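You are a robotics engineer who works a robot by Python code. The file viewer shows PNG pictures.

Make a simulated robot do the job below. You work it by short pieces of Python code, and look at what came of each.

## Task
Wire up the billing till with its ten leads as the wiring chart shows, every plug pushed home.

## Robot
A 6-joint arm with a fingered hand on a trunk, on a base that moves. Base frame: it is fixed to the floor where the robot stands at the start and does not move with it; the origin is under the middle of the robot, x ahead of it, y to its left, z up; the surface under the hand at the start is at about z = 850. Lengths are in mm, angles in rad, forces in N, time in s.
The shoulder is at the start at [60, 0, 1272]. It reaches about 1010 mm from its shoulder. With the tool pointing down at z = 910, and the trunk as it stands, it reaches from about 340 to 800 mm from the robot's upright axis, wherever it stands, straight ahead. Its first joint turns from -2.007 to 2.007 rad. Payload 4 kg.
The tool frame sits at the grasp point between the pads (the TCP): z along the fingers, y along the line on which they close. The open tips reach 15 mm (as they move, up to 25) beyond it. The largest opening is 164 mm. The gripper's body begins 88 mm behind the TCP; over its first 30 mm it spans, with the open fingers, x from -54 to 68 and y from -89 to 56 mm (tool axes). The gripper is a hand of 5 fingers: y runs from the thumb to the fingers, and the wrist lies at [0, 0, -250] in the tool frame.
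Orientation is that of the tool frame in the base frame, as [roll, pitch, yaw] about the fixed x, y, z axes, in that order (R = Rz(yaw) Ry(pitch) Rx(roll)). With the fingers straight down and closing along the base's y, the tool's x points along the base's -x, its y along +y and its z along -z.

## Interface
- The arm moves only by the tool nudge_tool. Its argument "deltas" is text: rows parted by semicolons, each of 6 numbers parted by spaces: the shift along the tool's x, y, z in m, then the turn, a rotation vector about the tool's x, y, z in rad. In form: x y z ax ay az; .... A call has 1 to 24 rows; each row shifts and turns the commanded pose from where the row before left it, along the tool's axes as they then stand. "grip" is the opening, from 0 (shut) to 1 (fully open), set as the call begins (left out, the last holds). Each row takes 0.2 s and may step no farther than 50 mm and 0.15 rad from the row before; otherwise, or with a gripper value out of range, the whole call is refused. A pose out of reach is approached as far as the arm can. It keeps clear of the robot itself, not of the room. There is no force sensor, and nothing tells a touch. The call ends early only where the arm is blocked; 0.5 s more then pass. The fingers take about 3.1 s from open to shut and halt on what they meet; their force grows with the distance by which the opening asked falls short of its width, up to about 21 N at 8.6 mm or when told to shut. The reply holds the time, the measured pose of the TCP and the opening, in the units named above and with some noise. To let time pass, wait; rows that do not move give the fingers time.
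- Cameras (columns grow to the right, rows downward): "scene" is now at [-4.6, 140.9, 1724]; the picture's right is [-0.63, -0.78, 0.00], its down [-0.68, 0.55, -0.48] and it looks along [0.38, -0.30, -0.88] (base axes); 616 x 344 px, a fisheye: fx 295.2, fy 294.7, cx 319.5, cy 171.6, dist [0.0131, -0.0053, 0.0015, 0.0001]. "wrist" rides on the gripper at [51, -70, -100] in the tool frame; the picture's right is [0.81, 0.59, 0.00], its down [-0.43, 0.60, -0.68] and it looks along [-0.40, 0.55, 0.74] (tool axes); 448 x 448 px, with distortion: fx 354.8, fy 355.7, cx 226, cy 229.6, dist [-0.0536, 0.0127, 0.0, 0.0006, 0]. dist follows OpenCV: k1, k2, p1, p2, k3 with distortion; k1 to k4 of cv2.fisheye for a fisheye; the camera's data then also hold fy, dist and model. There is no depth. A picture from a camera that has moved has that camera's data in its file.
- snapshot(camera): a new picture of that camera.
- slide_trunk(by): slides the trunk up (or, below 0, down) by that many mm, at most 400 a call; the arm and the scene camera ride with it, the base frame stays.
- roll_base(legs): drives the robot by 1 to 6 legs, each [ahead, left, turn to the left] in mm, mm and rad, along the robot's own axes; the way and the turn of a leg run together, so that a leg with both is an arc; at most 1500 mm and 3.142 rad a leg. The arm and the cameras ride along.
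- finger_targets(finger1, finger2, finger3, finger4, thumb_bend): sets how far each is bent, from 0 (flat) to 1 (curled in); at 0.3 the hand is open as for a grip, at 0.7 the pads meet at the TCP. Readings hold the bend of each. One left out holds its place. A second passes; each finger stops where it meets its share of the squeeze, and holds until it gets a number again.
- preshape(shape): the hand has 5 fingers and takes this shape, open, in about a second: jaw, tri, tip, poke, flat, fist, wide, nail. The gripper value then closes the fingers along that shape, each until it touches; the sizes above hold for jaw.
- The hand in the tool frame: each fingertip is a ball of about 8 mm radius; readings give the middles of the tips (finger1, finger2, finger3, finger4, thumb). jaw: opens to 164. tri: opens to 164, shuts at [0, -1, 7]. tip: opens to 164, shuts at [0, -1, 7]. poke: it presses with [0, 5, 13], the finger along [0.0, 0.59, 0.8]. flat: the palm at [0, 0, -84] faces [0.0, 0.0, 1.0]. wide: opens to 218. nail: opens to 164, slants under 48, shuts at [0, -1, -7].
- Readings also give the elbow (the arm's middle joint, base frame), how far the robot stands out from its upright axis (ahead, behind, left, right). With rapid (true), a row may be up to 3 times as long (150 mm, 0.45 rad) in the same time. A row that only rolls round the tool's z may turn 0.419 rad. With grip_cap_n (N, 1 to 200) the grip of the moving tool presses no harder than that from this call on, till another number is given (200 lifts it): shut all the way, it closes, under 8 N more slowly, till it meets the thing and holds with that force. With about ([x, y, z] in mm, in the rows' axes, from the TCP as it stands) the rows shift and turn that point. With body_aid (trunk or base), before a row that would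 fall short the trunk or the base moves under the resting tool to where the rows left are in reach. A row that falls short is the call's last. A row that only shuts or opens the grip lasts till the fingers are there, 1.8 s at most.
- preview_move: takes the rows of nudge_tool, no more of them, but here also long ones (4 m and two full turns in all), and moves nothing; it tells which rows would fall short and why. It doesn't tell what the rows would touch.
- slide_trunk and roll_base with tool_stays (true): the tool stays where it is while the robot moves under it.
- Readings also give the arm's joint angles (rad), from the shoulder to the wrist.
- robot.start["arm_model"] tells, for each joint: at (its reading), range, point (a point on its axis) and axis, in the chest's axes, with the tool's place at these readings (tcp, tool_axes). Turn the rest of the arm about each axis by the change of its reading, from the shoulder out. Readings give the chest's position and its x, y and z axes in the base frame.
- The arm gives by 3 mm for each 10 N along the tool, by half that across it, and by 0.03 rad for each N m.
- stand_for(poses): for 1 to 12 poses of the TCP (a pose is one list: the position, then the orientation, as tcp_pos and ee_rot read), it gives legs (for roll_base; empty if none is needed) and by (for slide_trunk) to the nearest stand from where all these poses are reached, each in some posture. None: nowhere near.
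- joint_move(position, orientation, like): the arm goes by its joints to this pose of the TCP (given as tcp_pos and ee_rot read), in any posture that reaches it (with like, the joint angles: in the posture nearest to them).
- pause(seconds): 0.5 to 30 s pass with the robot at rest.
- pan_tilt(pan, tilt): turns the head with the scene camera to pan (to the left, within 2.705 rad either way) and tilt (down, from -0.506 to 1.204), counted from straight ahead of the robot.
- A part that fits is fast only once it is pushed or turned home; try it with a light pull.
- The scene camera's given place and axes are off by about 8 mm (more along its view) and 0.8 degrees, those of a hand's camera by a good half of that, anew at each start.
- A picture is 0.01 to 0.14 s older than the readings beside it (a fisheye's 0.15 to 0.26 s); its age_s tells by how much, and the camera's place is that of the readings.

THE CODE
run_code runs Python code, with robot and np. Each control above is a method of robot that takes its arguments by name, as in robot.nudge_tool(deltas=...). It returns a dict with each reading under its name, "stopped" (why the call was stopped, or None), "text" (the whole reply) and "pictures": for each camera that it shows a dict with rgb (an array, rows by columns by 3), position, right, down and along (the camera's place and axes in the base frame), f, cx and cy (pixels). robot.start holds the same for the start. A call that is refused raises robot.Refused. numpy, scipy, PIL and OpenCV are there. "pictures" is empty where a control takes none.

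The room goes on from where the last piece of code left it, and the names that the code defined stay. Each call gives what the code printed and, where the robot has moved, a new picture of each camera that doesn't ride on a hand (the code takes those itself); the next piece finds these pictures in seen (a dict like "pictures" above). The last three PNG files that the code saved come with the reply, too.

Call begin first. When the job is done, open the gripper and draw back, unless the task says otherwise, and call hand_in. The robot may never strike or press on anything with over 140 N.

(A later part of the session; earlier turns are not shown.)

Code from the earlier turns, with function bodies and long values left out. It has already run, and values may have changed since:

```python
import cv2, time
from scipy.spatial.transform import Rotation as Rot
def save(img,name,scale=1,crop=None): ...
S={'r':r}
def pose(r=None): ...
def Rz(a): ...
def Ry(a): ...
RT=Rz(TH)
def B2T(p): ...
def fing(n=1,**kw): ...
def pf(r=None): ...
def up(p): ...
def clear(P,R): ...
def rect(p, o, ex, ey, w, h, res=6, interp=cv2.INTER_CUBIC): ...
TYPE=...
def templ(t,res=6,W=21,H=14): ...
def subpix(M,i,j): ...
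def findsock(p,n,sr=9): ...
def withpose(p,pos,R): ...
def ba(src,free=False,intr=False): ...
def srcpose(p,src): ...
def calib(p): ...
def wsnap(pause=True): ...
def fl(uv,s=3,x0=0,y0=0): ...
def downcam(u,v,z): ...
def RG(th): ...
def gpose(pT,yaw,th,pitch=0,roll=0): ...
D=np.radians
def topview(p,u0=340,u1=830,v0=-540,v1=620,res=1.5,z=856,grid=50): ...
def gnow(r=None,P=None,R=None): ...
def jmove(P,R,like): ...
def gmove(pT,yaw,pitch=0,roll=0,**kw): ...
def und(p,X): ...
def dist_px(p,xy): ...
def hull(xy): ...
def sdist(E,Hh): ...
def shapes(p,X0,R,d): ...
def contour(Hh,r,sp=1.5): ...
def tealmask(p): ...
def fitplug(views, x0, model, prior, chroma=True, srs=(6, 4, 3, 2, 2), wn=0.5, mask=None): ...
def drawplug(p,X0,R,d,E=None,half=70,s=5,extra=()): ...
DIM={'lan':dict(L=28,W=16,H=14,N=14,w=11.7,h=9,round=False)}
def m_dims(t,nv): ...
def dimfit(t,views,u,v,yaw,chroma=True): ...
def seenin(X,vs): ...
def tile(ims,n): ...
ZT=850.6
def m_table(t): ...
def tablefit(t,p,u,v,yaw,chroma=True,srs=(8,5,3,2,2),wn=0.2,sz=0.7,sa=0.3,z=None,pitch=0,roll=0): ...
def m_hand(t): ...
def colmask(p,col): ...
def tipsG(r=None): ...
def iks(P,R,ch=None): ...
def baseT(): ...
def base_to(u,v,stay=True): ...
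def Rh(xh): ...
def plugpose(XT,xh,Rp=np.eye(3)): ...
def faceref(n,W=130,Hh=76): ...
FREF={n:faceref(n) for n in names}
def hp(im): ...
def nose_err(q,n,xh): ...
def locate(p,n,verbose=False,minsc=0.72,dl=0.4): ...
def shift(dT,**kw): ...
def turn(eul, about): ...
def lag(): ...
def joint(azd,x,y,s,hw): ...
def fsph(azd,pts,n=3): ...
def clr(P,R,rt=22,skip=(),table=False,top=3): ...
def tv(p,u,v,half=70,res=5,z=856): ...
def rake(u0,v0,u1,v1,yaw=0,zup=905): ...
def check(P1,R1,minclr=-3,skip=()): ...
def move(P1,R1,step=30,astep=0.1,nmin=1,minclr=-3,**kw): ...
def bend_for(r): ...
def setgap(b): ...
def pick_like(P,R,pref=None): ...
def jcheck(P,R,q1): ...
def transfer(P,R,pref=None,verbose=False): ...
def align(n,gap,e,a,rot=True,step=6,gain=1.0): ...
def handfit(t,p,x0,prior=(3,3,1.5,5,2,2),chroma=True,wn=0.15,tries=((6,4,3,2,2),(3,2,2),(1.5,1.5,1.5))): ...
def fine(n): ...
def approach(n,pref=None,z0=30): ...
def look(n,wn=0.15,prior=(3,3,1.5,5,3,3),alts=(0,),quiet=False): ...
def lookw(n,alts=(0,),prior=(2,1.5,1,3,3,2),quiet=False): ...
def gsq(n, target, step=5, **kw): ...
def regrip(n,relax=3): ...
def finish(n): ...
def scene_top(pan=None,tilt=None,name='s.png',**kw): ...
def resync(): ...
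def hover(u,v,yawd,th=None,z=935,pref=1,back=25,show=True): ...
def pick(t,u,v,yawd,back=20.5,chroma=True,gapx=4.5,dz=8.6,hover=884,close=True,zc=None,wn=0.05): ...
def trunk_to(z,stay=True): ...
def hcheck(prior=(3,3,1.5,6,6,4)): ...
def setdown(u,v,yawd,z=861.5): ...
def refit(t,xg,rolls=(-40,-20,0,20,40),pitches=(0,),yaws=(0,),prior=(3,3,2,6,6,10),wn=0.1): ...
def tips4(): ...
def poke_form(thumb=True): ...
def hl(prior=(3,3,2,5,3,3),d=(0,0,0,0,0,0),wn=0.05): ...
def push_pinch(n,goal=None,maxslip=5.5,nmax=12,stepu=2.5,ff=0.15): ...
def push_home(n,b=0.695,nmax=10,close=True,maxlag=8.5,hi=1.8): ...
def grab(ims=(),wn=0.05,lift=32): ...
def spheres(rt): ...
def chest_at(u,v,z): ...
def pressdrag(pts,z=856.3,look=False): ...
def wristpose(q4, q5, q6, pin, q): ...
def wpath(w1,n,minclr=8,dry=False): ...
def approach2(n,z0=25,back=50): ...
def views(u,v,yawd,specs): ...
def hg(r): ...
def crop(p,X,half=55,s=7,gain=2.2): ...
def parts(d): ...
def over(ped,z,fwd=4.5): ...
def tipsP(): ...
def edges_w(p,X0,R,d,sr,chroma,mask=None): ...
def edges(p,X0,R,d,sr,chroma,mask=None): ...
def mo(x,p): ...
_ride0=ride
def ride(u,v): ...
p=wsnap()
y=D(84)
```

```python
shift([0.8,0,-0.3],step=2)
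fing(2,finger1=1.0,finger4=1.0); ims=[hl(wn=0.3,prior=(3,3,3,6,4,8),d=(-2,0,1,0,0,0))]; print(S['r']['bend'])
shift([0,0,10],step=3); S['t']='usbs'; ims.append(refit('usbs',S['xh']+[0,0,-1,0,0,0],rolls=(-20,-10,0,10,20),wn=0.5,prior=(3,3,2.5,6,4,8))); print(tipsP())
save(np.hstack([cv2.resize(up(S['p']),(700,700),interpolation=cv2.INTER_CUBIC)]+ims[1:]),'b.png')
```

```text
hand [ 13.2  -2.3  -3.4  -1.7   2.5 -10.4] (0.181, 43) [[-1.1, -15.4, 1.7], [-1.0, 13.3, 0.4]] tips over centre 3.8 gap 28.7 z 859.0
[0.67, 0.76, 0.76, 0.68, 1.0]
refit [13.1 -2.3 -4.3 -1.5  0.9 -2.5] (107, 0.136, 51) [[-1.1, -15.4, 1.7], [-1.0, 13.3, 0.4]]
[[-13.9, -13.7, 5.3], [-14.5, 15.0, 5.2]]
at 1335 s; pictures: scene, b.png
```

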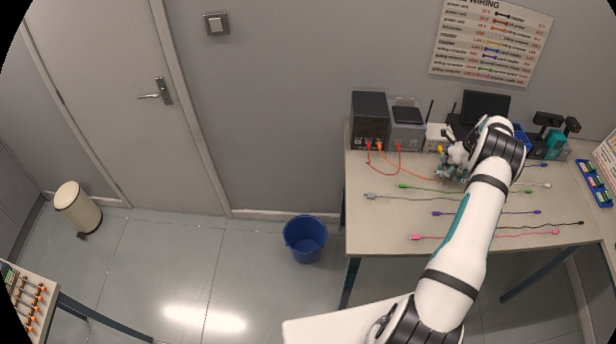

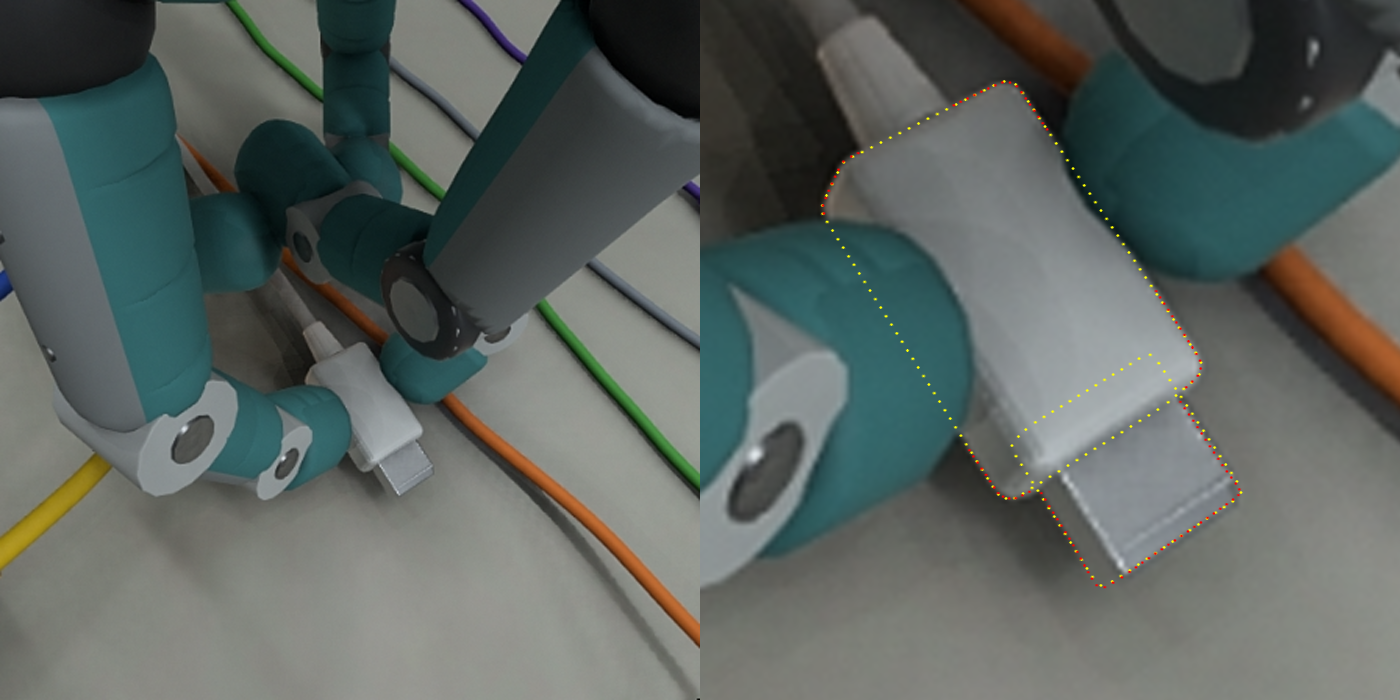

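```python
gmove([680,262,882],D(84),step=6); gmove([600,270,884],D(88),step=8); gmove([520,255,884],D(90),step=8)
im=hl(wn=0.5,prior=(3,3,3,6,4,6)); x,im2,st=tablefit('pay',S['p'],516,306,90.5,True,(8,5,3,2),0.3); print(x.round(1),st); PED=x.copy()
save(np.hstack([cv2.resize(up(S['p']),(700,700),interpolation=cv2.INTER_CUBIC),im2]),'b.png')
```

```text
hand [13.3 -2.1 -3.6  0.5 -3.1 -5. ] (0.233, 41) [[-1.1, -15.4, 1.7], [-1.0, 13.3, 0.4]] tips over centre 5.5 gap 28.7 z 885.6
[516.2 304.9 855.2  90.5   0.   -0. ] (143, 0.144)
at 1342 s; pictures: scene, b.png
```

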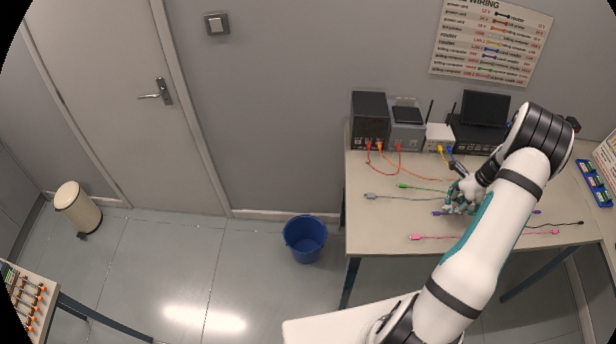

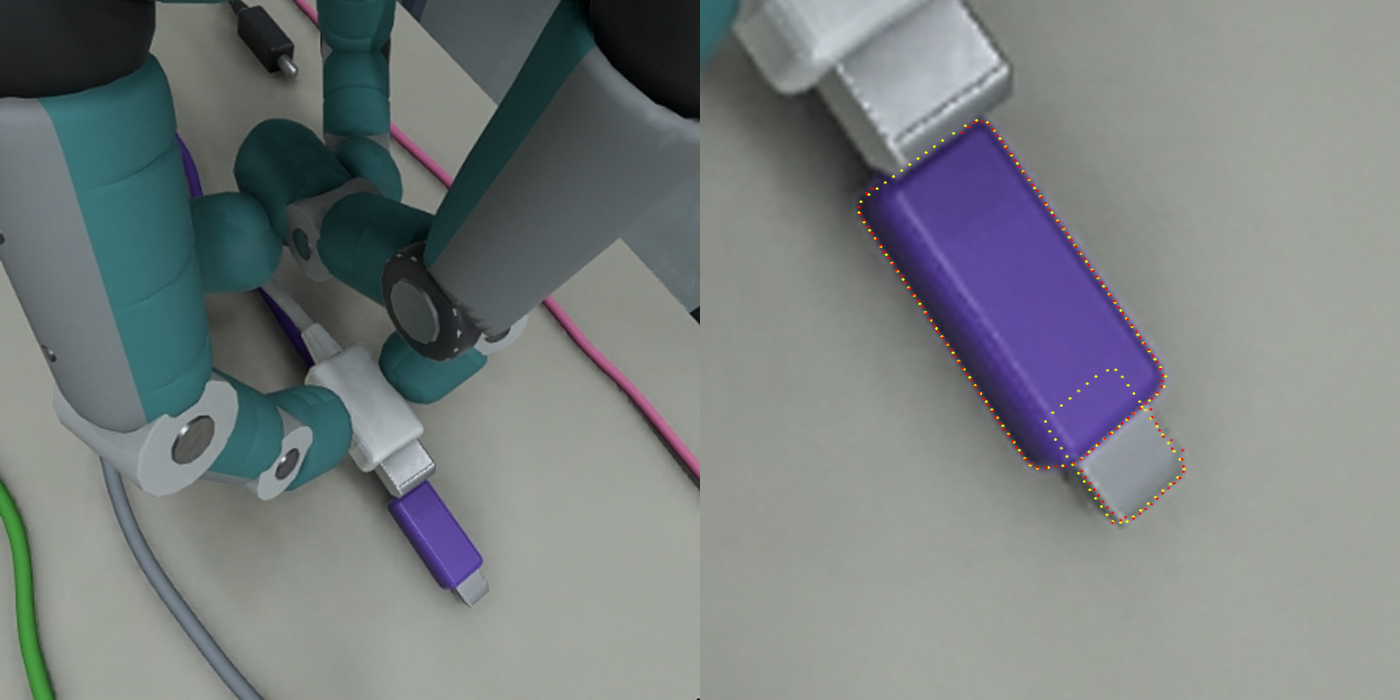

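```python
def ped_down(PED,Hped,fwd=2.0,gapx=1.8):
    t=S['t']; d=DIM[t]; zc=ZT+Hped+d['H']/2-0.3; z=zc-S['xh'][2]
    o,yh=over(PED,z+12,fwd); gmove(o,yh,step=8,astep=0.05)
    hl(wn=0.5,prior=(2,2,2,4,4,5)); err=gnow(P=S['p']['P'],R=S['p']['R'])[0]-o; print('err',err.round(1))
    o,yh=over(PED,z-0.8,fwd); gmove(o-err*[0.7,0.7,0.5],yh,step=3)
    hg(d['W']/2+8+gapx); xh=S['xh']
    im=refit(t,np.array([xh[0],xh[1],zc-gnow()[0][2],xh[3],0,0]),rolls=(-6,6),yaws=(-6,0,6),wn=0.5,prior=(3,3,2,8,3,5)); print(tipsP())
    X0,Rp,_=m_hand(t)(S['xh'],S['p']); S['on']=np.r_[B2T(X0),np.degrees(Rot.from_matrix(RT.T@Rp).as_euler('ZYX'))]; print('on',S['on'].round(1),'expected z',round(zc,1))
    save(np.hstack([cv2.resize(up(S['p']),(700,700),interpolation=cv2.INTER_CUBIC),im]),'b.png')
ped_down(PED,9.0)
```

```text
hand [13.2 -2.1 -3.8 -0.4 -1.6 -4.3] (0.239, 49) [[-1.1, -15.4, 1.7], [-1.0, 13.3, 0.4]] tips over centre 5.2 gap 28.7 z 881.6
err [ 0.8 -0.   1.8]
refit [ 14.   -0.   -2.2   5.    1.5 -11. ] (174, 0.192, 95) [[1.5, -18.9, 0.0], [0.8, 19.9, 1.7]]
[[-14.2, -17.7, -1.6], [-11.6, 20.0, 7.5]]
on [513.9 309.  864.1  96.    1.6 -11.1] expected z 864.1
at 1346 s; pictures: scene, b.png
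```

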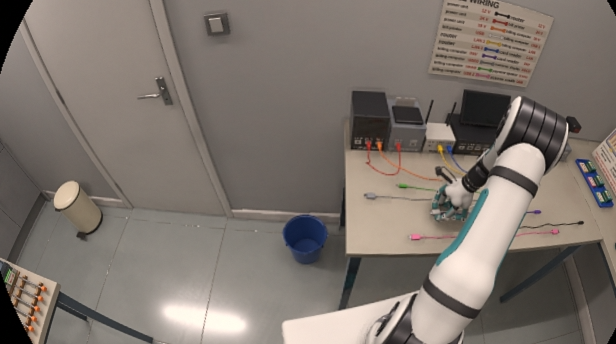

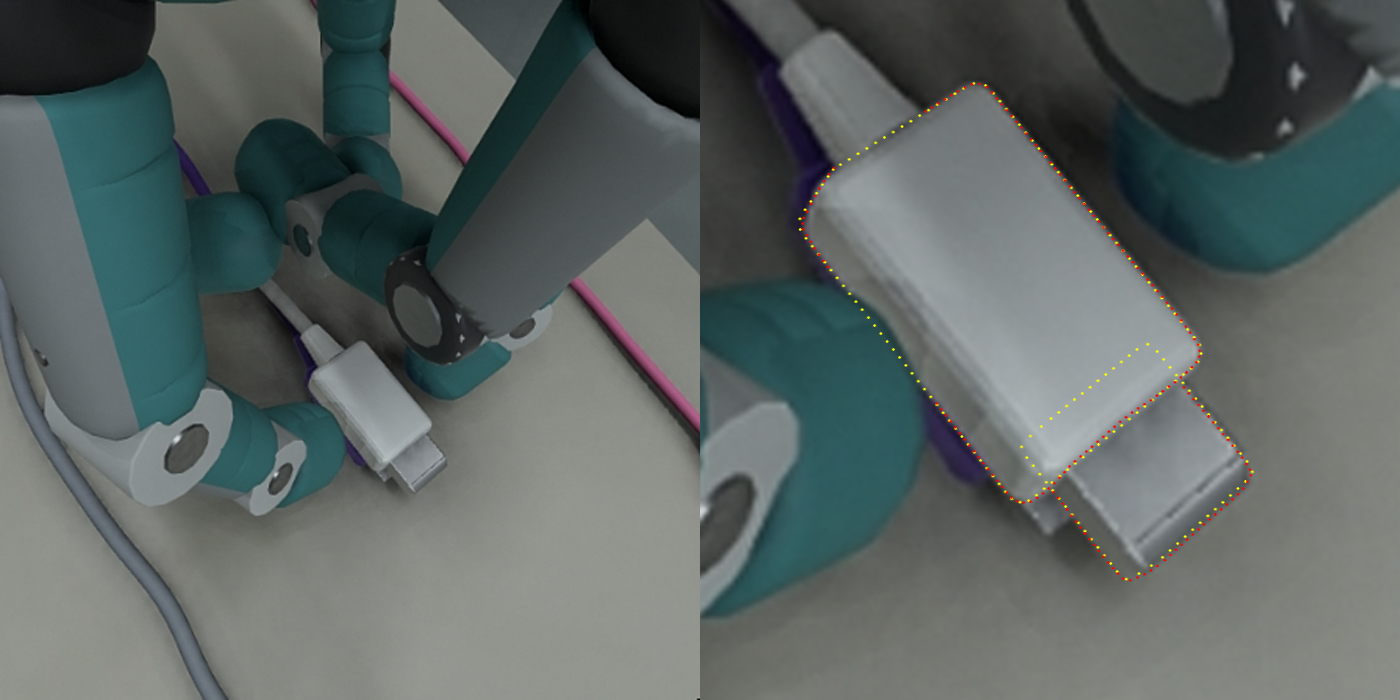

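```python
def ped_align(th=28,back=20.5,rollgain=1.0):
    t=S['t']; x=S['on']; p=S['p']; err=gnow(P=p['P'],R=p['R'])[0]-gnow(P=S['cmd'][0],R=S['cmd'][1])[0]
    S['th']=D(th); yaw=D(x[3]); rl=x[5]*rollgain; pin=x[:3]-back*(Rz(yaw)@Ry(D(x[4])))[:,0]+[0,0,-0.6]
    gmove(pin-err*0.6,yaw,0,D(rl),step=3,astep=0.04)
    im=refit(t,np.array([back,0,0.6,0,x[4],x[5]-rl]),rolls=(x[5]-rl-7,x[5]-rl,x[5]-rl+7),wn=0.5,prior=(3,3,2,5,3,5)); print(tipsP())
    X0,Rp,_=m_hand(t)(S['xh'],S['p']); S['on']=np.r_[B2T(X0),np.degrees(Rot.from_matrix(RT.T@Rp).as_euler('ZYX'))]; print('on',S['on'].round(1))
    save(np.hstack([cv2.resize(up(S['p']),(700,700),interpolation=cv2.INTER_CUBIC),im]),'b.png')
ped_align(29,20.5,0.8)
```

```text
refit [19.4  0.4 -1.2 -0.8 -1.1  9.4] (193, 0.154, 133) [[1.5, -18.9, 0.2], [0.5, 19.9, 1.8]]
[[-17.6, -18.9, 4.9], [-19.1, 19.6, 0.1]]
on [513.6 307.9 864.5  95.5  -1.2   0.8]
at 1348 s; pictures: scene, b.png
```

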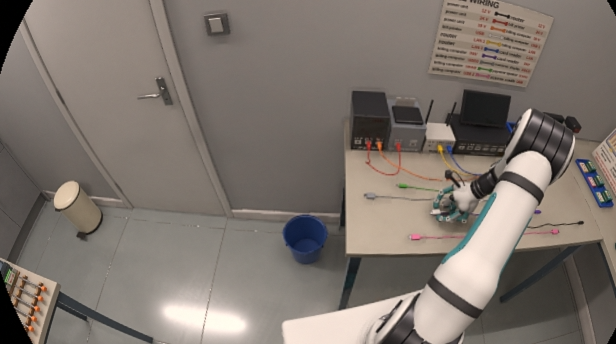

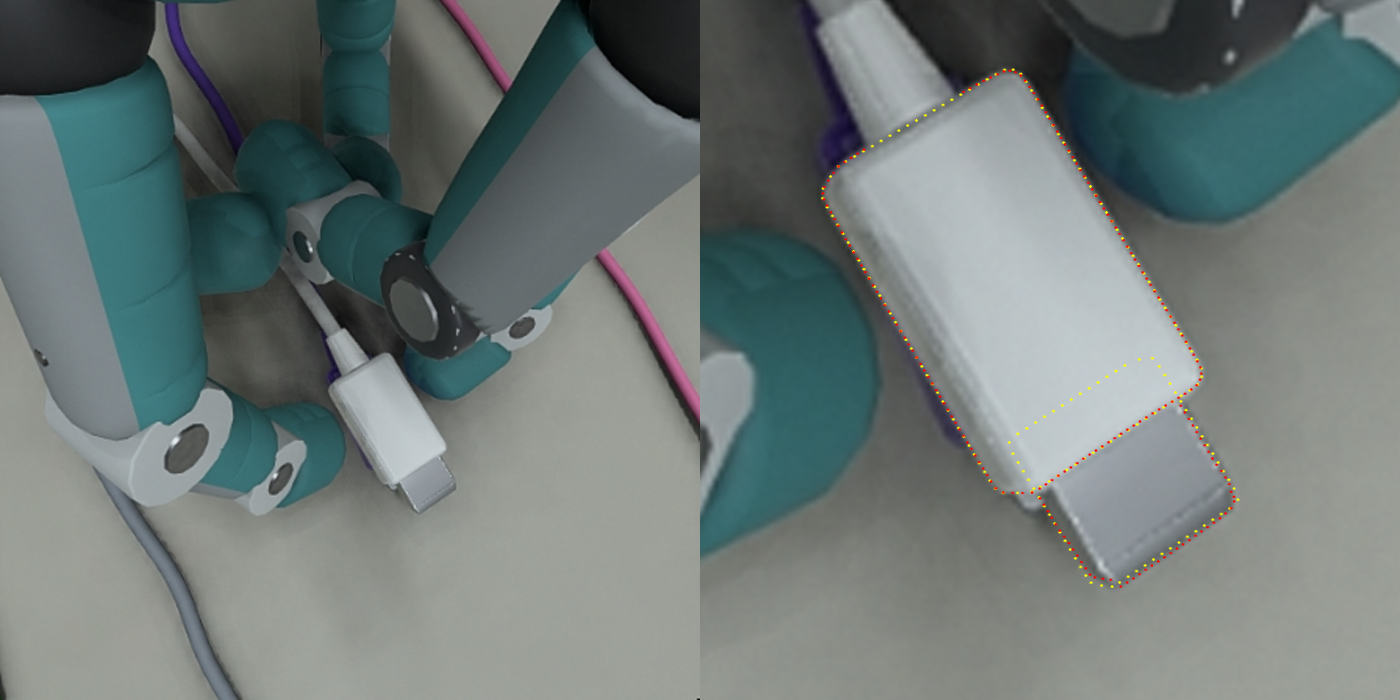

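```python
_handfit0=handfit
def handfit(t,p,x0,prior=(3,3,1.5,5,2,2),chroma=True,wn=0.15,tries=((6,4,3,2,2),(3,2,2),(1.5,1.5,1.5))):
    if DIM[t].get('rollfix'): prior=tuple(prior[:5])+(0.12,)
    x,im,st=_handfit0(t,p,x0,prior,chroma,wn,tries)
    if DIM[t].get('rollfix'):
        X0,Rp,d=m_hand(t)(x,p); hz=d['h']/2-0.15; w=d['w']/2-0.15
        ln=np.array([[0.5,-w,hz],[d['N']-1.6,-w,hz]]); im=drawplug(p,X0,Rp,d,None,extra=[(X0+ln@Rp.T,(255,0,255))])
    return x,im,st
for k_ in ('usbs','usb','vid','pay'): DIM[k_]['rollfix']=True
S['on'][4:]=0; ped_align(29,20.5,0); S['xh'][5]=0; hl(wn=0.5); grab(wn=0.5,lift=14); print(tipsP())
```

```text
refit [21.4  0.3 -0.1 -0.2 -0.2  0. ] (194, 0.16, 128) [[1.5, -18.9, 0.2], [0.5, 19.9, 1.8]]
[[-19.9, -19.3, 0.4], [-21.0, 19.5, 2.0]]
on [513.5 308.3 863.5  95.4  -0.5   0.1]
hand [21.4  0.3 -0.1 -0.1 -0.2  0. ] (0.163, 128) [[1.5, -18.9, 0.2], [0.5, 19.9, 1.8]] tips over centre 1.2 gap 38.8 z 863.6
hand [18.3 -0.2  0.3 -0.3  0.6  0. ] (0.173, 73) [[-3.2, -13.8, 1.7], [-3.3, 13.5, 1.7]] tips over centre 1.2 gap 27.3 z 863.5
hand [17.7  0.6 -0.9  0.4  0.1  0. ] (0.151, 72) [[-4.1, -14.3, 1.0], [-4.4, 13.5, 1.7]] tips over centre 2.2 gap 27.8 z 883.1
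[[-21.9, -14.8, 1.8], [-22.0, 13.0, 2.5]]
at 1357 s; pictures: scene, b.png
```

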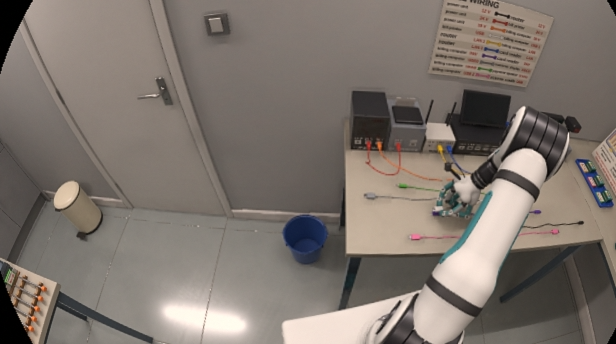

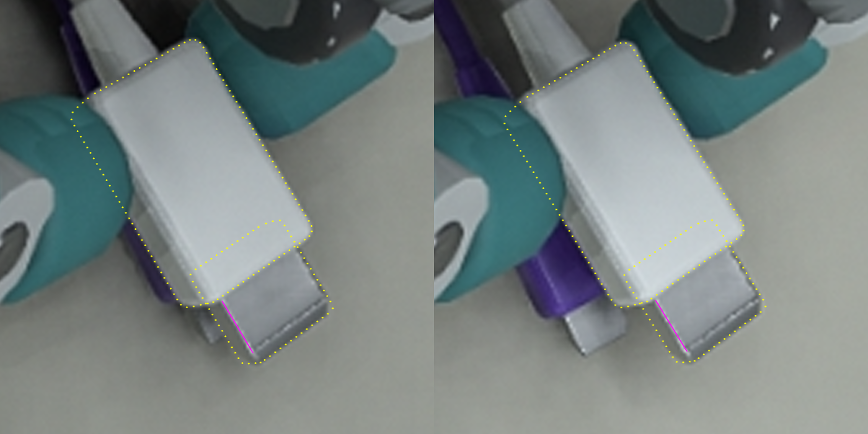

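```python
gmove([540,320,900],D(80),step=10); base_to(2,560); resync()
gmove([610,350,910],D(45),step=10,astep=0.06); gmove([680,350,922],D(15),step=10,astep=0.06); trunk_to(1060); resync(); hl(wn=0.5)
def fine(n,wn=None):
    wn=wn or (0.5 if DIM[TYPE[n]].get('weak') else 0.1)
    e,a=look(n,wn); align(n,10,e,a); e,a=look(n,wn); align(n,2.5,e,a,rot=np.abs(a[:2]).max()>1.5,step=4); e,a=look(n,wn)
    for i in range(2):
        if np.abs(e[1:]).max()>0.45: align(n,2.0,e,a,False,2); e,a=look(n,wn)
    S['e'],S['a']=e,a; save(np.hstack([cv2.resize(up(S['p']),(700,700),interpolation=cv2.INTER_CUBIC),S['im']]),'b.png')
approach2('BUSB')
```

```text
base (array([ -1.35 , 558.633]), -0.003) [0.942, 0.829, 0.0, 1.545, 0.49, 1.091, 0.747]
hand [17.8  1.1 -0.7  0.1 -1.5  0. ] (0.195, 68) [[-4.1, -14.3, 1.0], [-4.4, 13.5, 1.7]] tips over centre 2.6 gap 27.8 z 921.9
hand [17.8  1.3 -0.8  1.1 -1.6 -0. ] (133, 0.106, 74)
hand [17.8  1.1 -0.5  0.7 -1.  -0. ] (0.188, 59) loc ([0.2, 1.8, -0.2], 9, 0.15) NOSE [-18.9   0.9  -0.5] [-0.2  0.9  0.1] lag [-1.1 -1.1  0.6] tips [-4.2 -0.4  1.4]
hand [17.8  1.1 -0.5  0.3 -1.2 -0. ] (0.224, 57) loc ([1.0, 0.5, -0.6], 9, 0.12) NOSE [-9.8 -0.5 -0.3] [-0.7 -0.3 -0.1] lag [-1.3 -0.8  1. ] tips [-4.2 -0.4  1.4]
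hand [17.7  0.7  0.3  0.6 -1.  -0. ] (0.194, 62) loc ([1.4, 0.7, -1.5], 6, 0.12) NOSE [-3.  -0.3  0.1] [-0.3 -0.1 -0.1] lag [-0.9 -0.9  1.6] tips [-4.2 -0.4  1.4]
[0.627, 0.716, 0.0, 1.408, 0.314, 0.572, 2.553]
at 1376 s; pictures: scene, b.png
```

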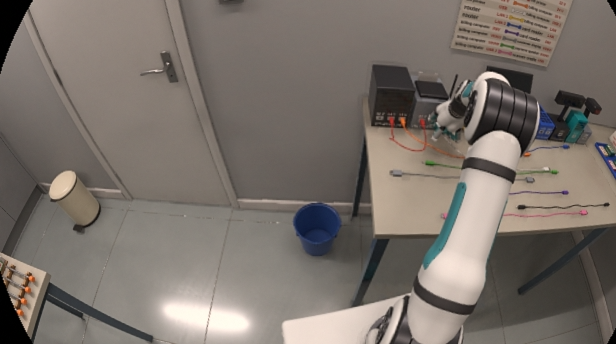

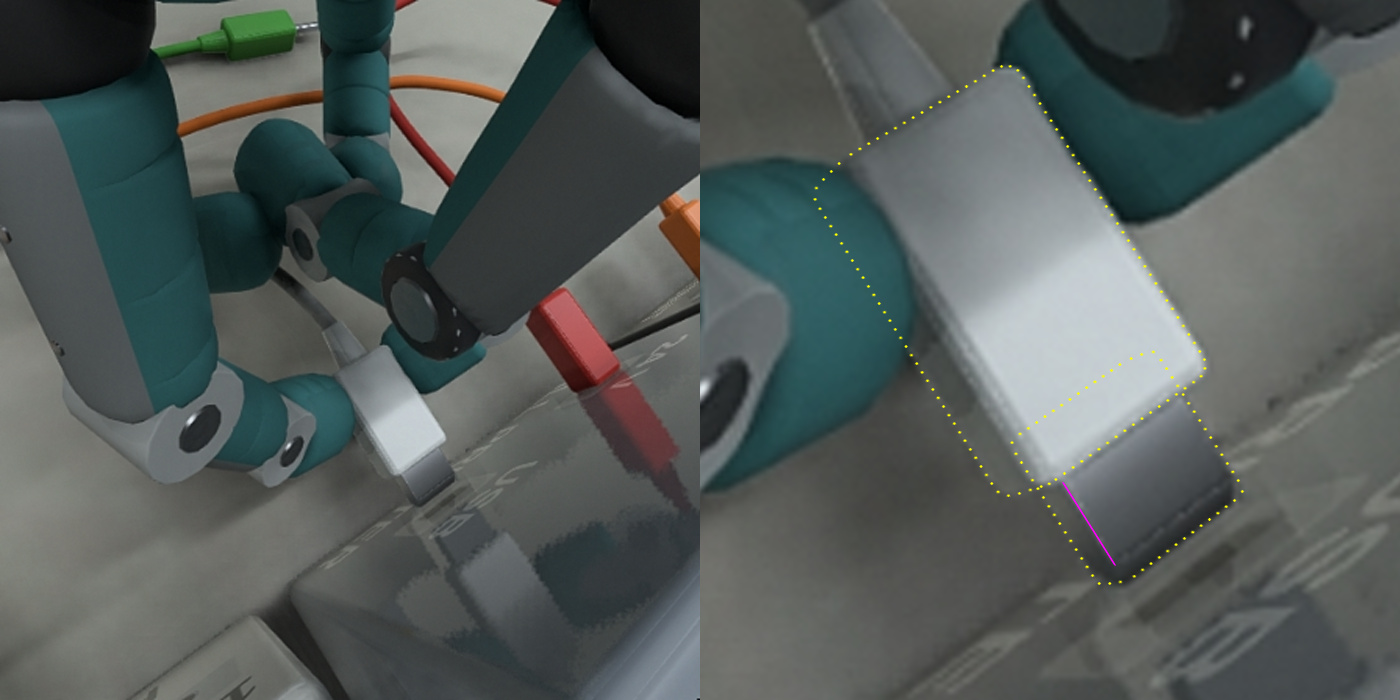

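```python
XH0=np.array([17.75,1.0,-0.5,0.5,-1.2,0])
def probe(n,dv=0,dz=0,goal=2.2,ims=None):
    # from just before the face: centre by the frozen in-hand pose, go forward, tell how deep the nose got
    p=wsnap(); q,inf=locate(p,n); e,a=nose_err(q,n,XH0); shift([-1.2-e[0],dv-e[1],dz-e[2]],step=2)
    p=wsnap(); q,inf=locate(p,n); e,a=nose_err(q,n,XH0); print('before',e.round(1))
    shift([goal-e[0],0.6*(dv-e[1]),0.6*(dz-e[2])],step=1.2); S['xh']=XH0.copy()
    e,a=look(n,0.001,prior=(3,1,0.7,4,2,1),alts=(0,-1.8)); e0,_=nose_err(S['q'],n,XH0); print('frozen',e0.round(1))
    save(np.hstack([cv2.resize(up(S['p']),(700,700),interpolation=cv2.INTER_CUBIC),S['im']]),'b.png'); return e
probe('BUSB')
```

```text
before [-1.   0.8  0.2]
hand [17.   0.9 -0.5  2.3  0.4 -0. ] (0.19, 54) loc ([1.2, 1.4, 0.1], 4, 0.14) NOSE [ 0.9 -0.1  0.9] [ 1.4  1.3 -0.1] lag [-0.5 -0.9  0.3] tips [-4.5  0.2  0.8]
frozen [ 1.6 -0.4  1.1]
at 1379 s; pictures: scene, b.png
```

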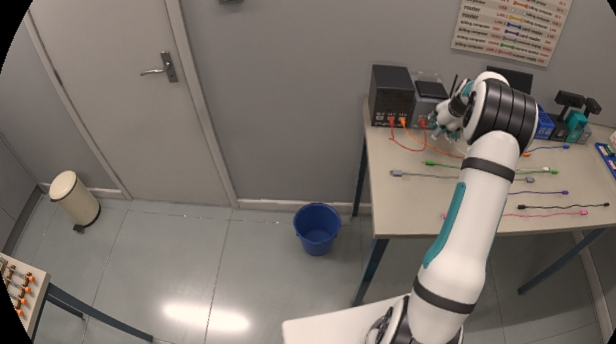

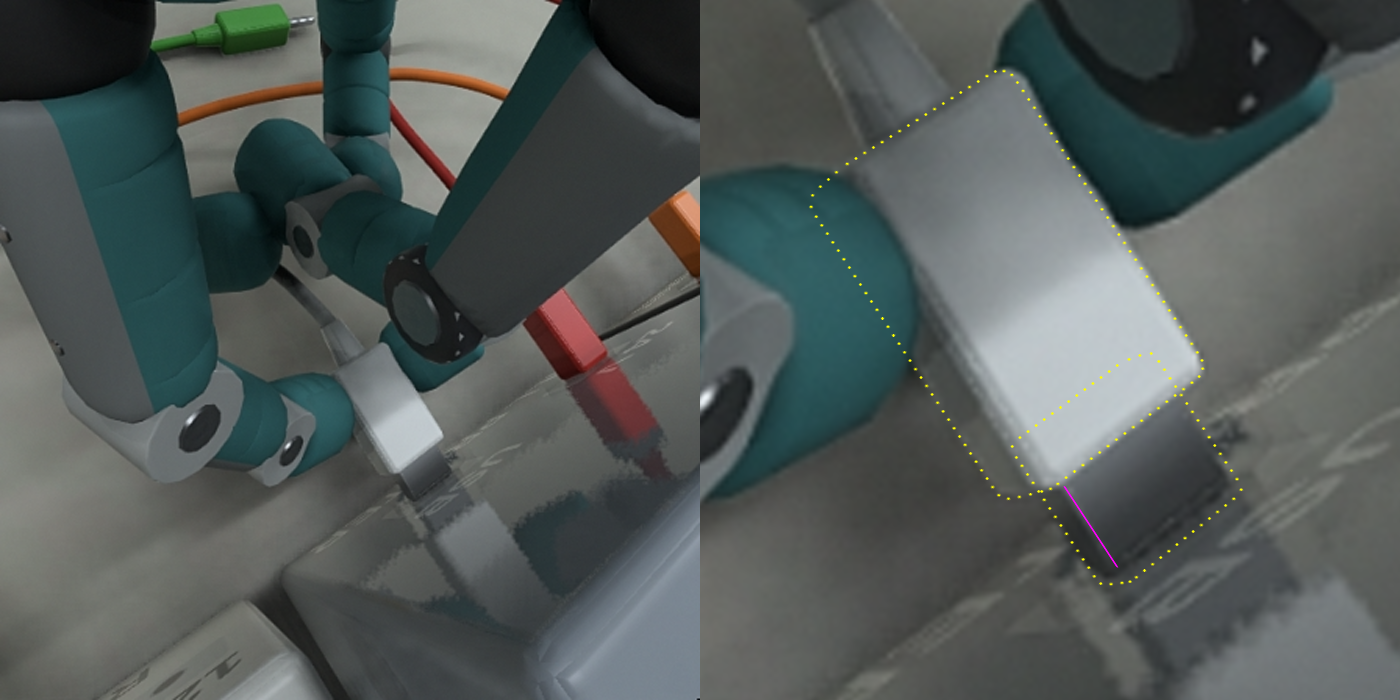

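```python
ims=[]
for i in range(2):
    shift([1.6,0,-0.3],step=1.0); e,a=look('BUSB',0.001,prior=(3,1,0.7,4,2,1),alts=(0,-1.5)); ims.append(S['im'])
    if e[0]<1.3: break
save(np.hstack(ims),'b.png')
```

```text
hand [16.2  0.8 -0.7  2.5  1.4 -0. ] (0.156, 62) loc ([1.6, 0.9, -0.6], 4, 0.16) NOSE [ 1.5  0.1 -0.1] [ 1.6  2.3 -0.1] lag [-0.4 -1.1  0.6] tips [-5.   0.1  0.4]
hand [15.5  1.2 -0.6  3.   1.5 -0. ] (0.133, 66) loc ([0.3, 0.4, 0.1], 3, 0.11) NOSE [ 2.  -0.2 -0.4] [ 2.1  2.3 -0.1] lag [ 0.  -0.5  0.7] tips [-5.5  0.  -0.1]
at 1381 s; pictures: scene, b.png
```

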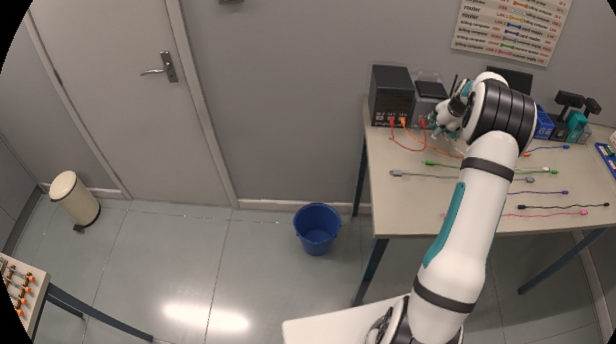

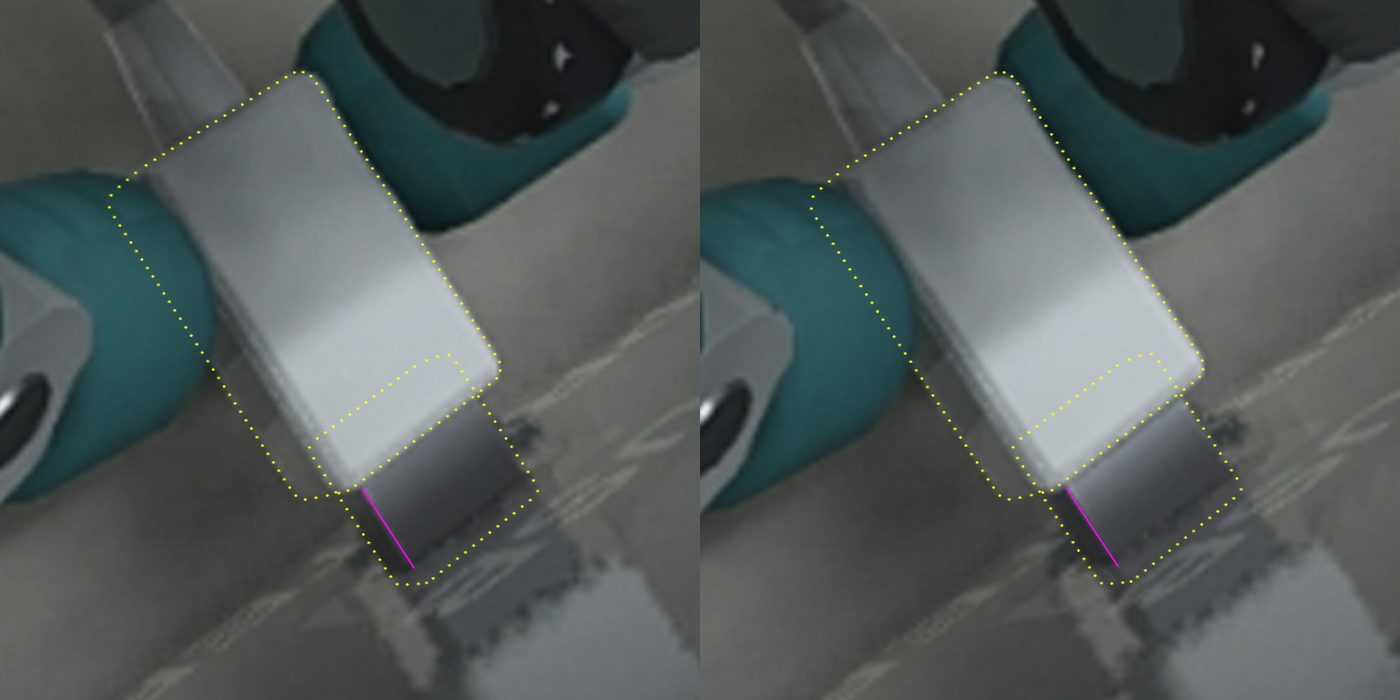

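```python
ims=[]; prev=e[0]
for i in range(5):
    shift([1.6,np.clip(D(a[0]-0.3)*28*0.6,-0.6,0.6),0.55 if i<3 else 0.25],step=1.0); e,a=look('BUSB',0.001,prior=(3,1,0.7,4,2,1),alts=(0,-1.5)); ims.append(S['im'])
    if e[0]>5.2 or S['xh'][0]-tipsG()[:,0].mean()<18.5: break
S['depth']=e[0]; save(tile([cv2.resize(i,(420,420),interpolation=cv2.INTER_AREA) for i in ims],4),'b.png')
```

```text
hand [14.2  1.  -0.8  2.8  1.1 -0. ] (0.147, 64) loc ([1.3, 0.2, -0.4], 2, 0.18) NOSE [ 2.3  0.2 -0.7] [ 1.8  2.  -0. ] lag [ 0.1 -0.5  1.4] tips [-6.2  0.3  0.3]
hand [13.8  0.3 -1.1  1.7  1.2 -0. ] (0.162, 62) loc ([0.3, 0.4, 0.3], 1, 0.0) NOSE [ 3.  -0.2  0.6] [ 0.7  2.  -0. ] lag [ 0.6 -0.6  0.4] tips [-6.9  0.8  0. ]
hand [13.4  0.4 -1.2  2.6  1.9 -0. ] (0.19, 59) loc ([1.1, 0.1, 0.2], 1, 0.0) NOSE [ 3.3 -0.6  1.9] [ 1.6  2.8 -0. ] lag [ 1.4  0.3 -0.6] tips [-6.9  0.8  0. ]
hand [12.7 -0.  -1.4  1.3  2.4 -0. ] (0.182, 60) loc ([0.4, 0.4, 0.3], 1, 0.0) NOSE [ 3.3 -0.9  2. ] [ 0.3  3.3 -0.1] lag [ 2.3  0.2 -0.7] tips [-6.8  0.7 -0.1]
hand [11.6 -0.3 -1.5  0.9  3.1 -0. ] (0.179, 64) loc None NOSE [ 3.3 -0.3  0.7] [ 0.   4.1 -0.1] lag [ 2.8 -0.5  0.6] tips [-7.3  0.2  0.2]
at 1387 s; pictures: scene, b.png
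```

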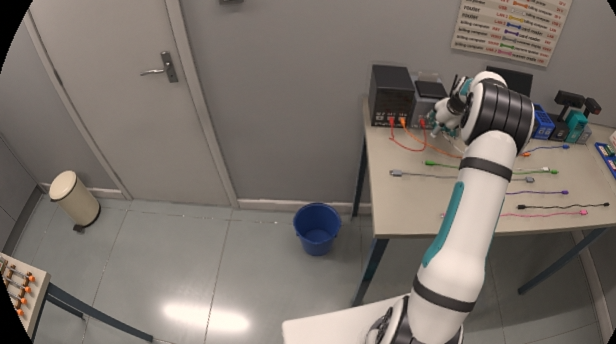

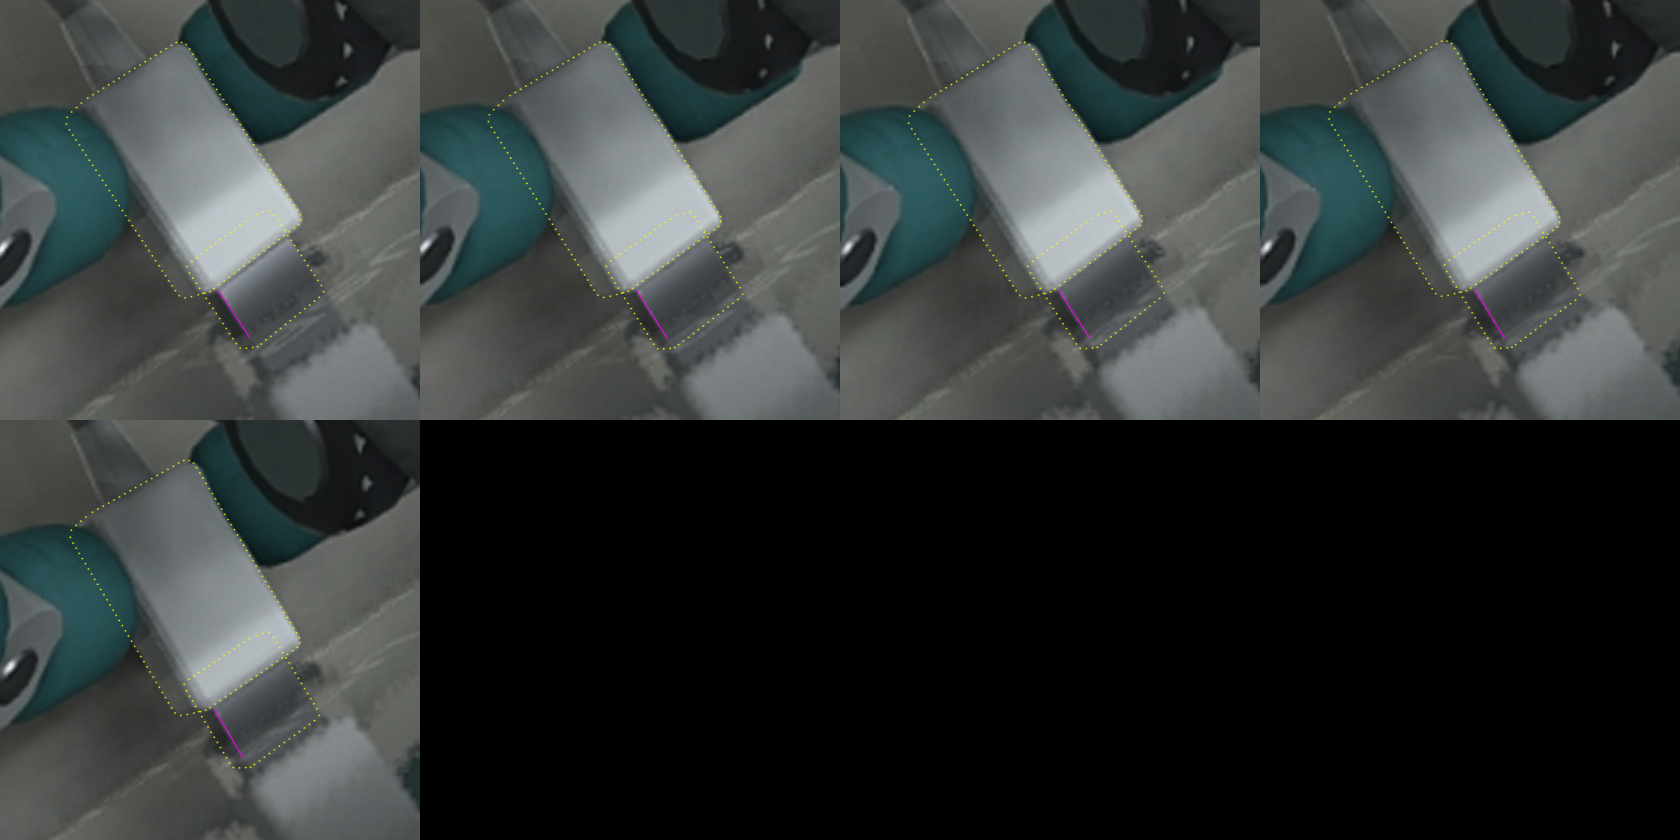

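```python
ims=[]
for i in range(4):
    shift([0.2,0,-0.9],step=1.0); e,a=look('BUSB',0.001,prior=(3,1,0.7,4,2,1),alts=(0,1.5)); ims.append(S['im'])
    if e[0]>5.2 or S['xh'][0]-tipsG()[:,0].mean()<17: break
S['depth']=e[0]; save(tile([cv2.resize(i,(420,420),interpolation=cv2.INTER_AREA) for i in ims],4),'b.png')
```

```text
hand [11.6 -0.1 -1.6  0.7  2.8 -0. ] (0.187, 61) loc None NOSE [ 2.7 -0.2  0. ] [-0.1  3.8 -0. ] lag [ 3.6 -0.5  0.4] tips [-7.3  0.2  0.2]
hand [11.5  0.3 -1.6  0.9  2.1 -0. ] (0.187, 59) loc None NOSE [ 3.4 -0.4 -0.1] [-0.   3.1 -0. ] lag [ 3.   0.1 -0.3] tips [-7.3  0.2  0.2]
hand [11.4  0.4 -1.4  1.   1.6 -0. ] (0.194, 58) loc None NOSE [ 3.  -0.8 -0.7] [ 0.1  2.6 -0.1] lag [ 3.6  0.6 -0.4] tips [-7.3  0.2  0.2]
hand [11.8  0.5 -0.8  1.5  1.6 -0. ] (0.201, 54) loc None NOSE [ 3.8  0.3 -1.5] [ 0.6  2.6 -0. ] lag [ 3.4 -0.3  0.2] tips [-7.3  0.2  0.2]
at 1391 s; pictures: scene, b.png
```

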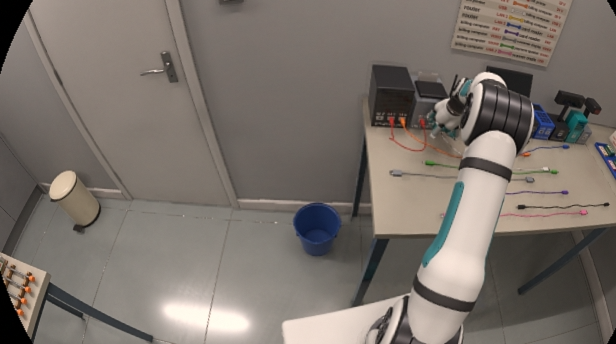

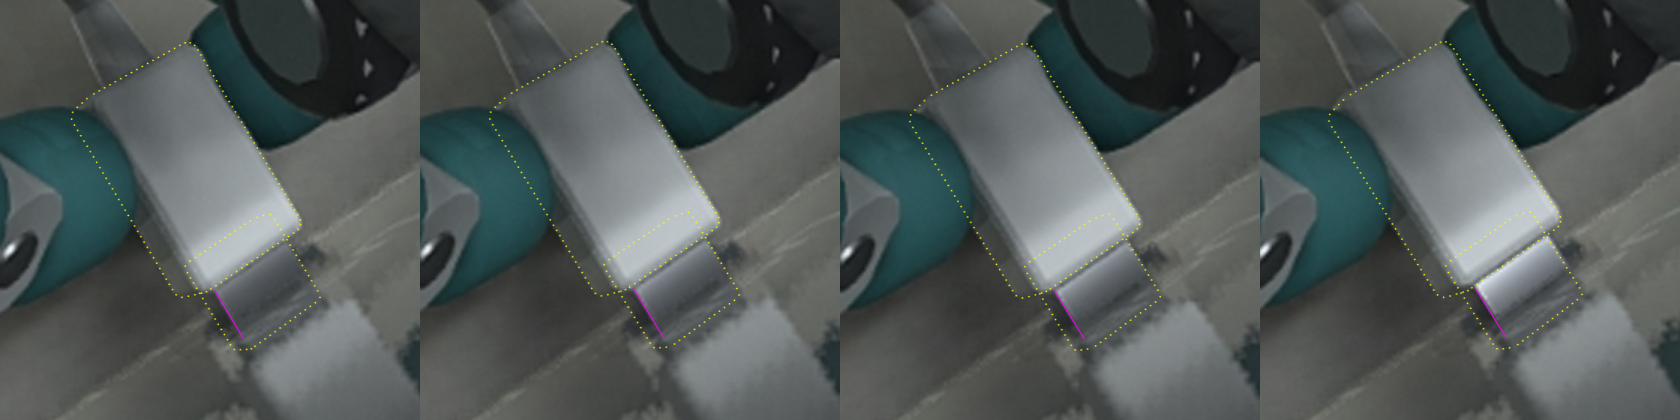

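```python
ims=[]
shift([0,0,1.6],step=1.0)
for dx in (-3,-2,-1.5,-1.5,-1.2):
    shift([dx,0,-0.1],step=1.0); e,a=look('BUSB',0.001,prior=(3,1,0.7,4,2,1),alts=(0,1.5)); ims.append(S['im'])
    if e[0]<2.3: break
save(tile([cv2.resize(i,(420,420),interpolation=cv2.INTER_AREA) for i in ims],4),'b.png'); save(np.clip(FREF['BUSB'],0,255).astype(np.uint8),'a.png')
```

```text
hand [12.5  0.5 -1.   1.3  0.  -0. ] (0.162, 62) loc ([0.5, 0.4, 0.3], 1, 0.0) NOSE [ 4.4 -0.  -0. ] [ 0.4  0.9 -0. ] lag [ 0.5 -0.1  0.2] tips [-7.3  0.2 -0.4]
hand [14.1 -0.2 -1.  -0.3 -0.2 -0. ] (0.144, 64) loc ([0.8, 0.3, 0.3], 1, 0.0) NOSE [ 4.4 -0.4  1. ] [-1.3  0.6 -0.1] lag [ 0.  -0.7 -0.9] tips [-7.1 -0.7  0.5]
hand [14.9  0.2 -0.8  0.3  0.2 -0. ] (0.13, 67) loc ([1.0, 0.2, 0.3], 1, 0.0) NOSE [ 4.6  0.1 -0. ] [-0.5  1.  -0.1] lag [-0.8 -0.7  0.2] tips [-5.8 -0.   0.5]
hand [15.6  0.1 -0.7  0.3  0.3 -0. ] (0.124, 68) loc ([0.7, 0.2, 0.2], 1, 0.0) NOSE [ 4.4 -0.5  1.1] [-0.6  1.1 -0.1] lag [-1.4 -0.2 -1. ] tips [-4.9 -0.2  0.3]
hand [17.   0.3 -0.2  0.9  0.5 -0. ] (0.144, 63) loc ([1.2, 0.5, -0.3], 2, 0.15) NOSE [ 4.6  0.4 -0.9] [ 0.   1.3 -0.1] lag [-1.4 -0.8  1.4] tips [-4.3  0.   1.2]
at 1398 s; pictures: scene, b.png, a.png
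```

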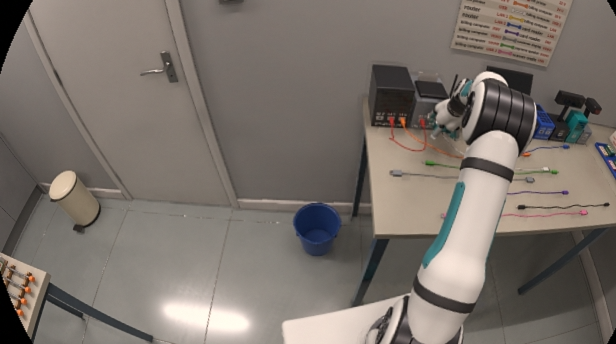

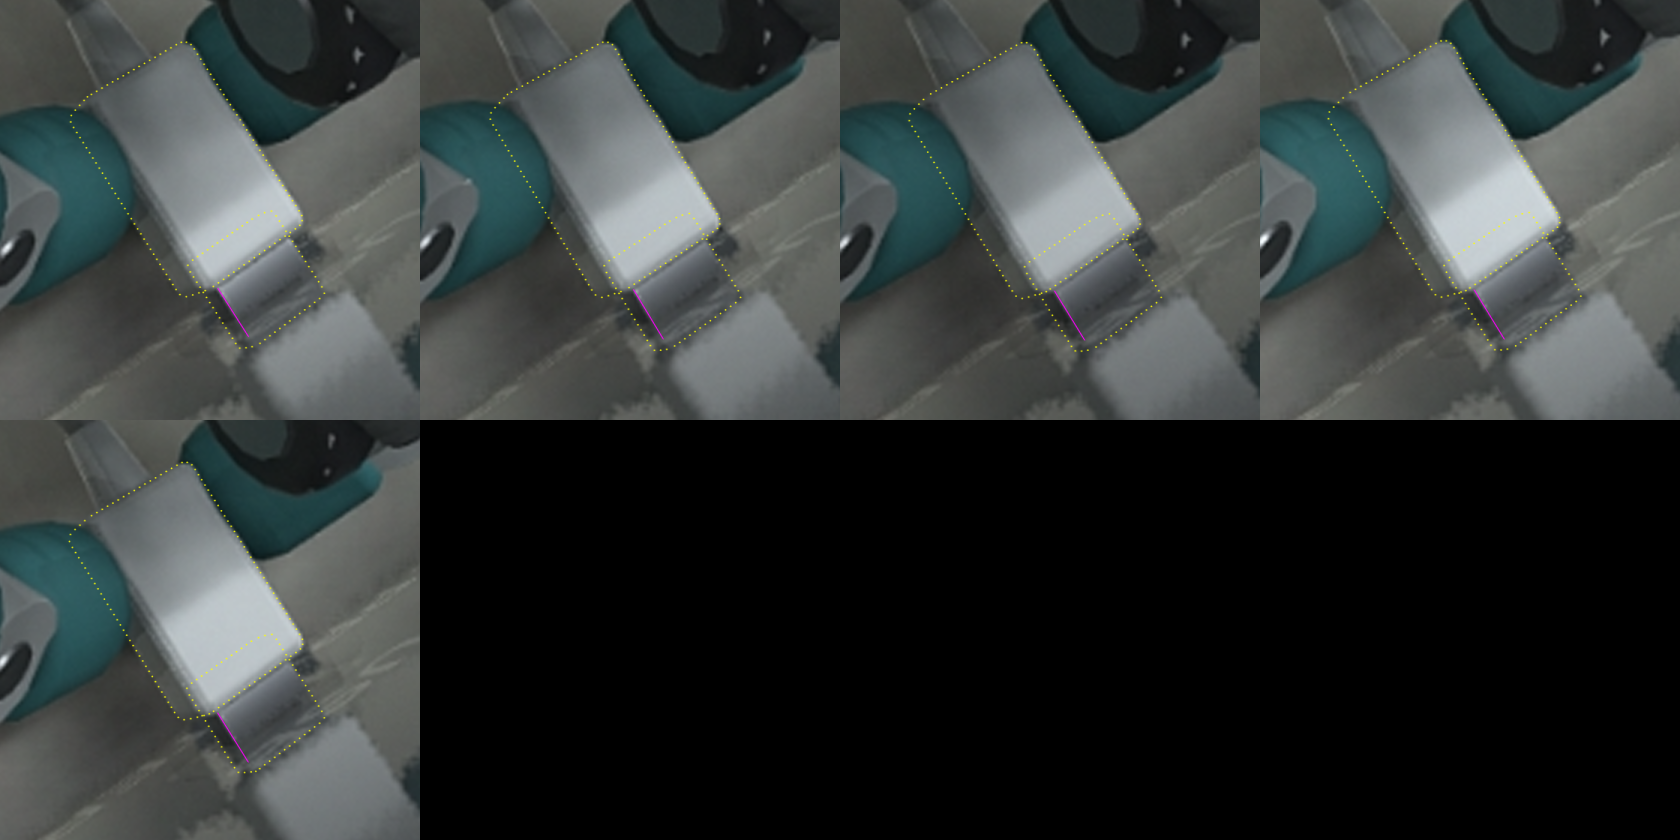

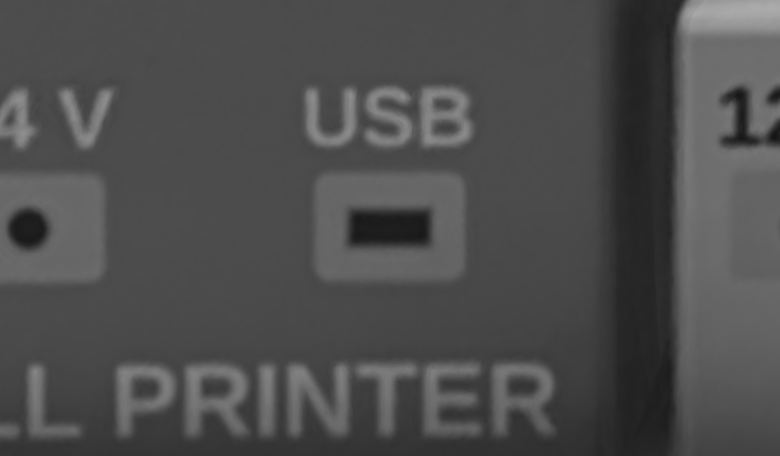

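```python
S['depth']=4.5; ims=regrip('BUSB',0.1); save(np.hstack([cv2.resize(up(S['p']),(700,700),interpolation=cv2.INTER_CUBIC),S['im']]),'a.png')
```

```text
hand [25.3  0.6  0.5  1.3 -0.7  0.1] (0.165, 111) loc ([1.2, 1.8, -0.5], 4, 0.18) NOSE [4.6 0.1 0. ] [0.4 0.2 0. ] lag [-1.3 -0.3  1.2] tips [0.9 0.3 0.7] 40.2
hand [37.6  0.4 -0.3  0.4  0.7  0.1] (0.191, 113) loc ([0.9, 0.3, 0.0], 5, 0.18) NOSE [ 4.9  0.3 -0.6] [ 0.5  0.7 -0. ] lag [-1.2 -0.1  1.2] tips [0.9 0.3 0.7] 40.2
at 1402 s; pictures: scene, a.png
```

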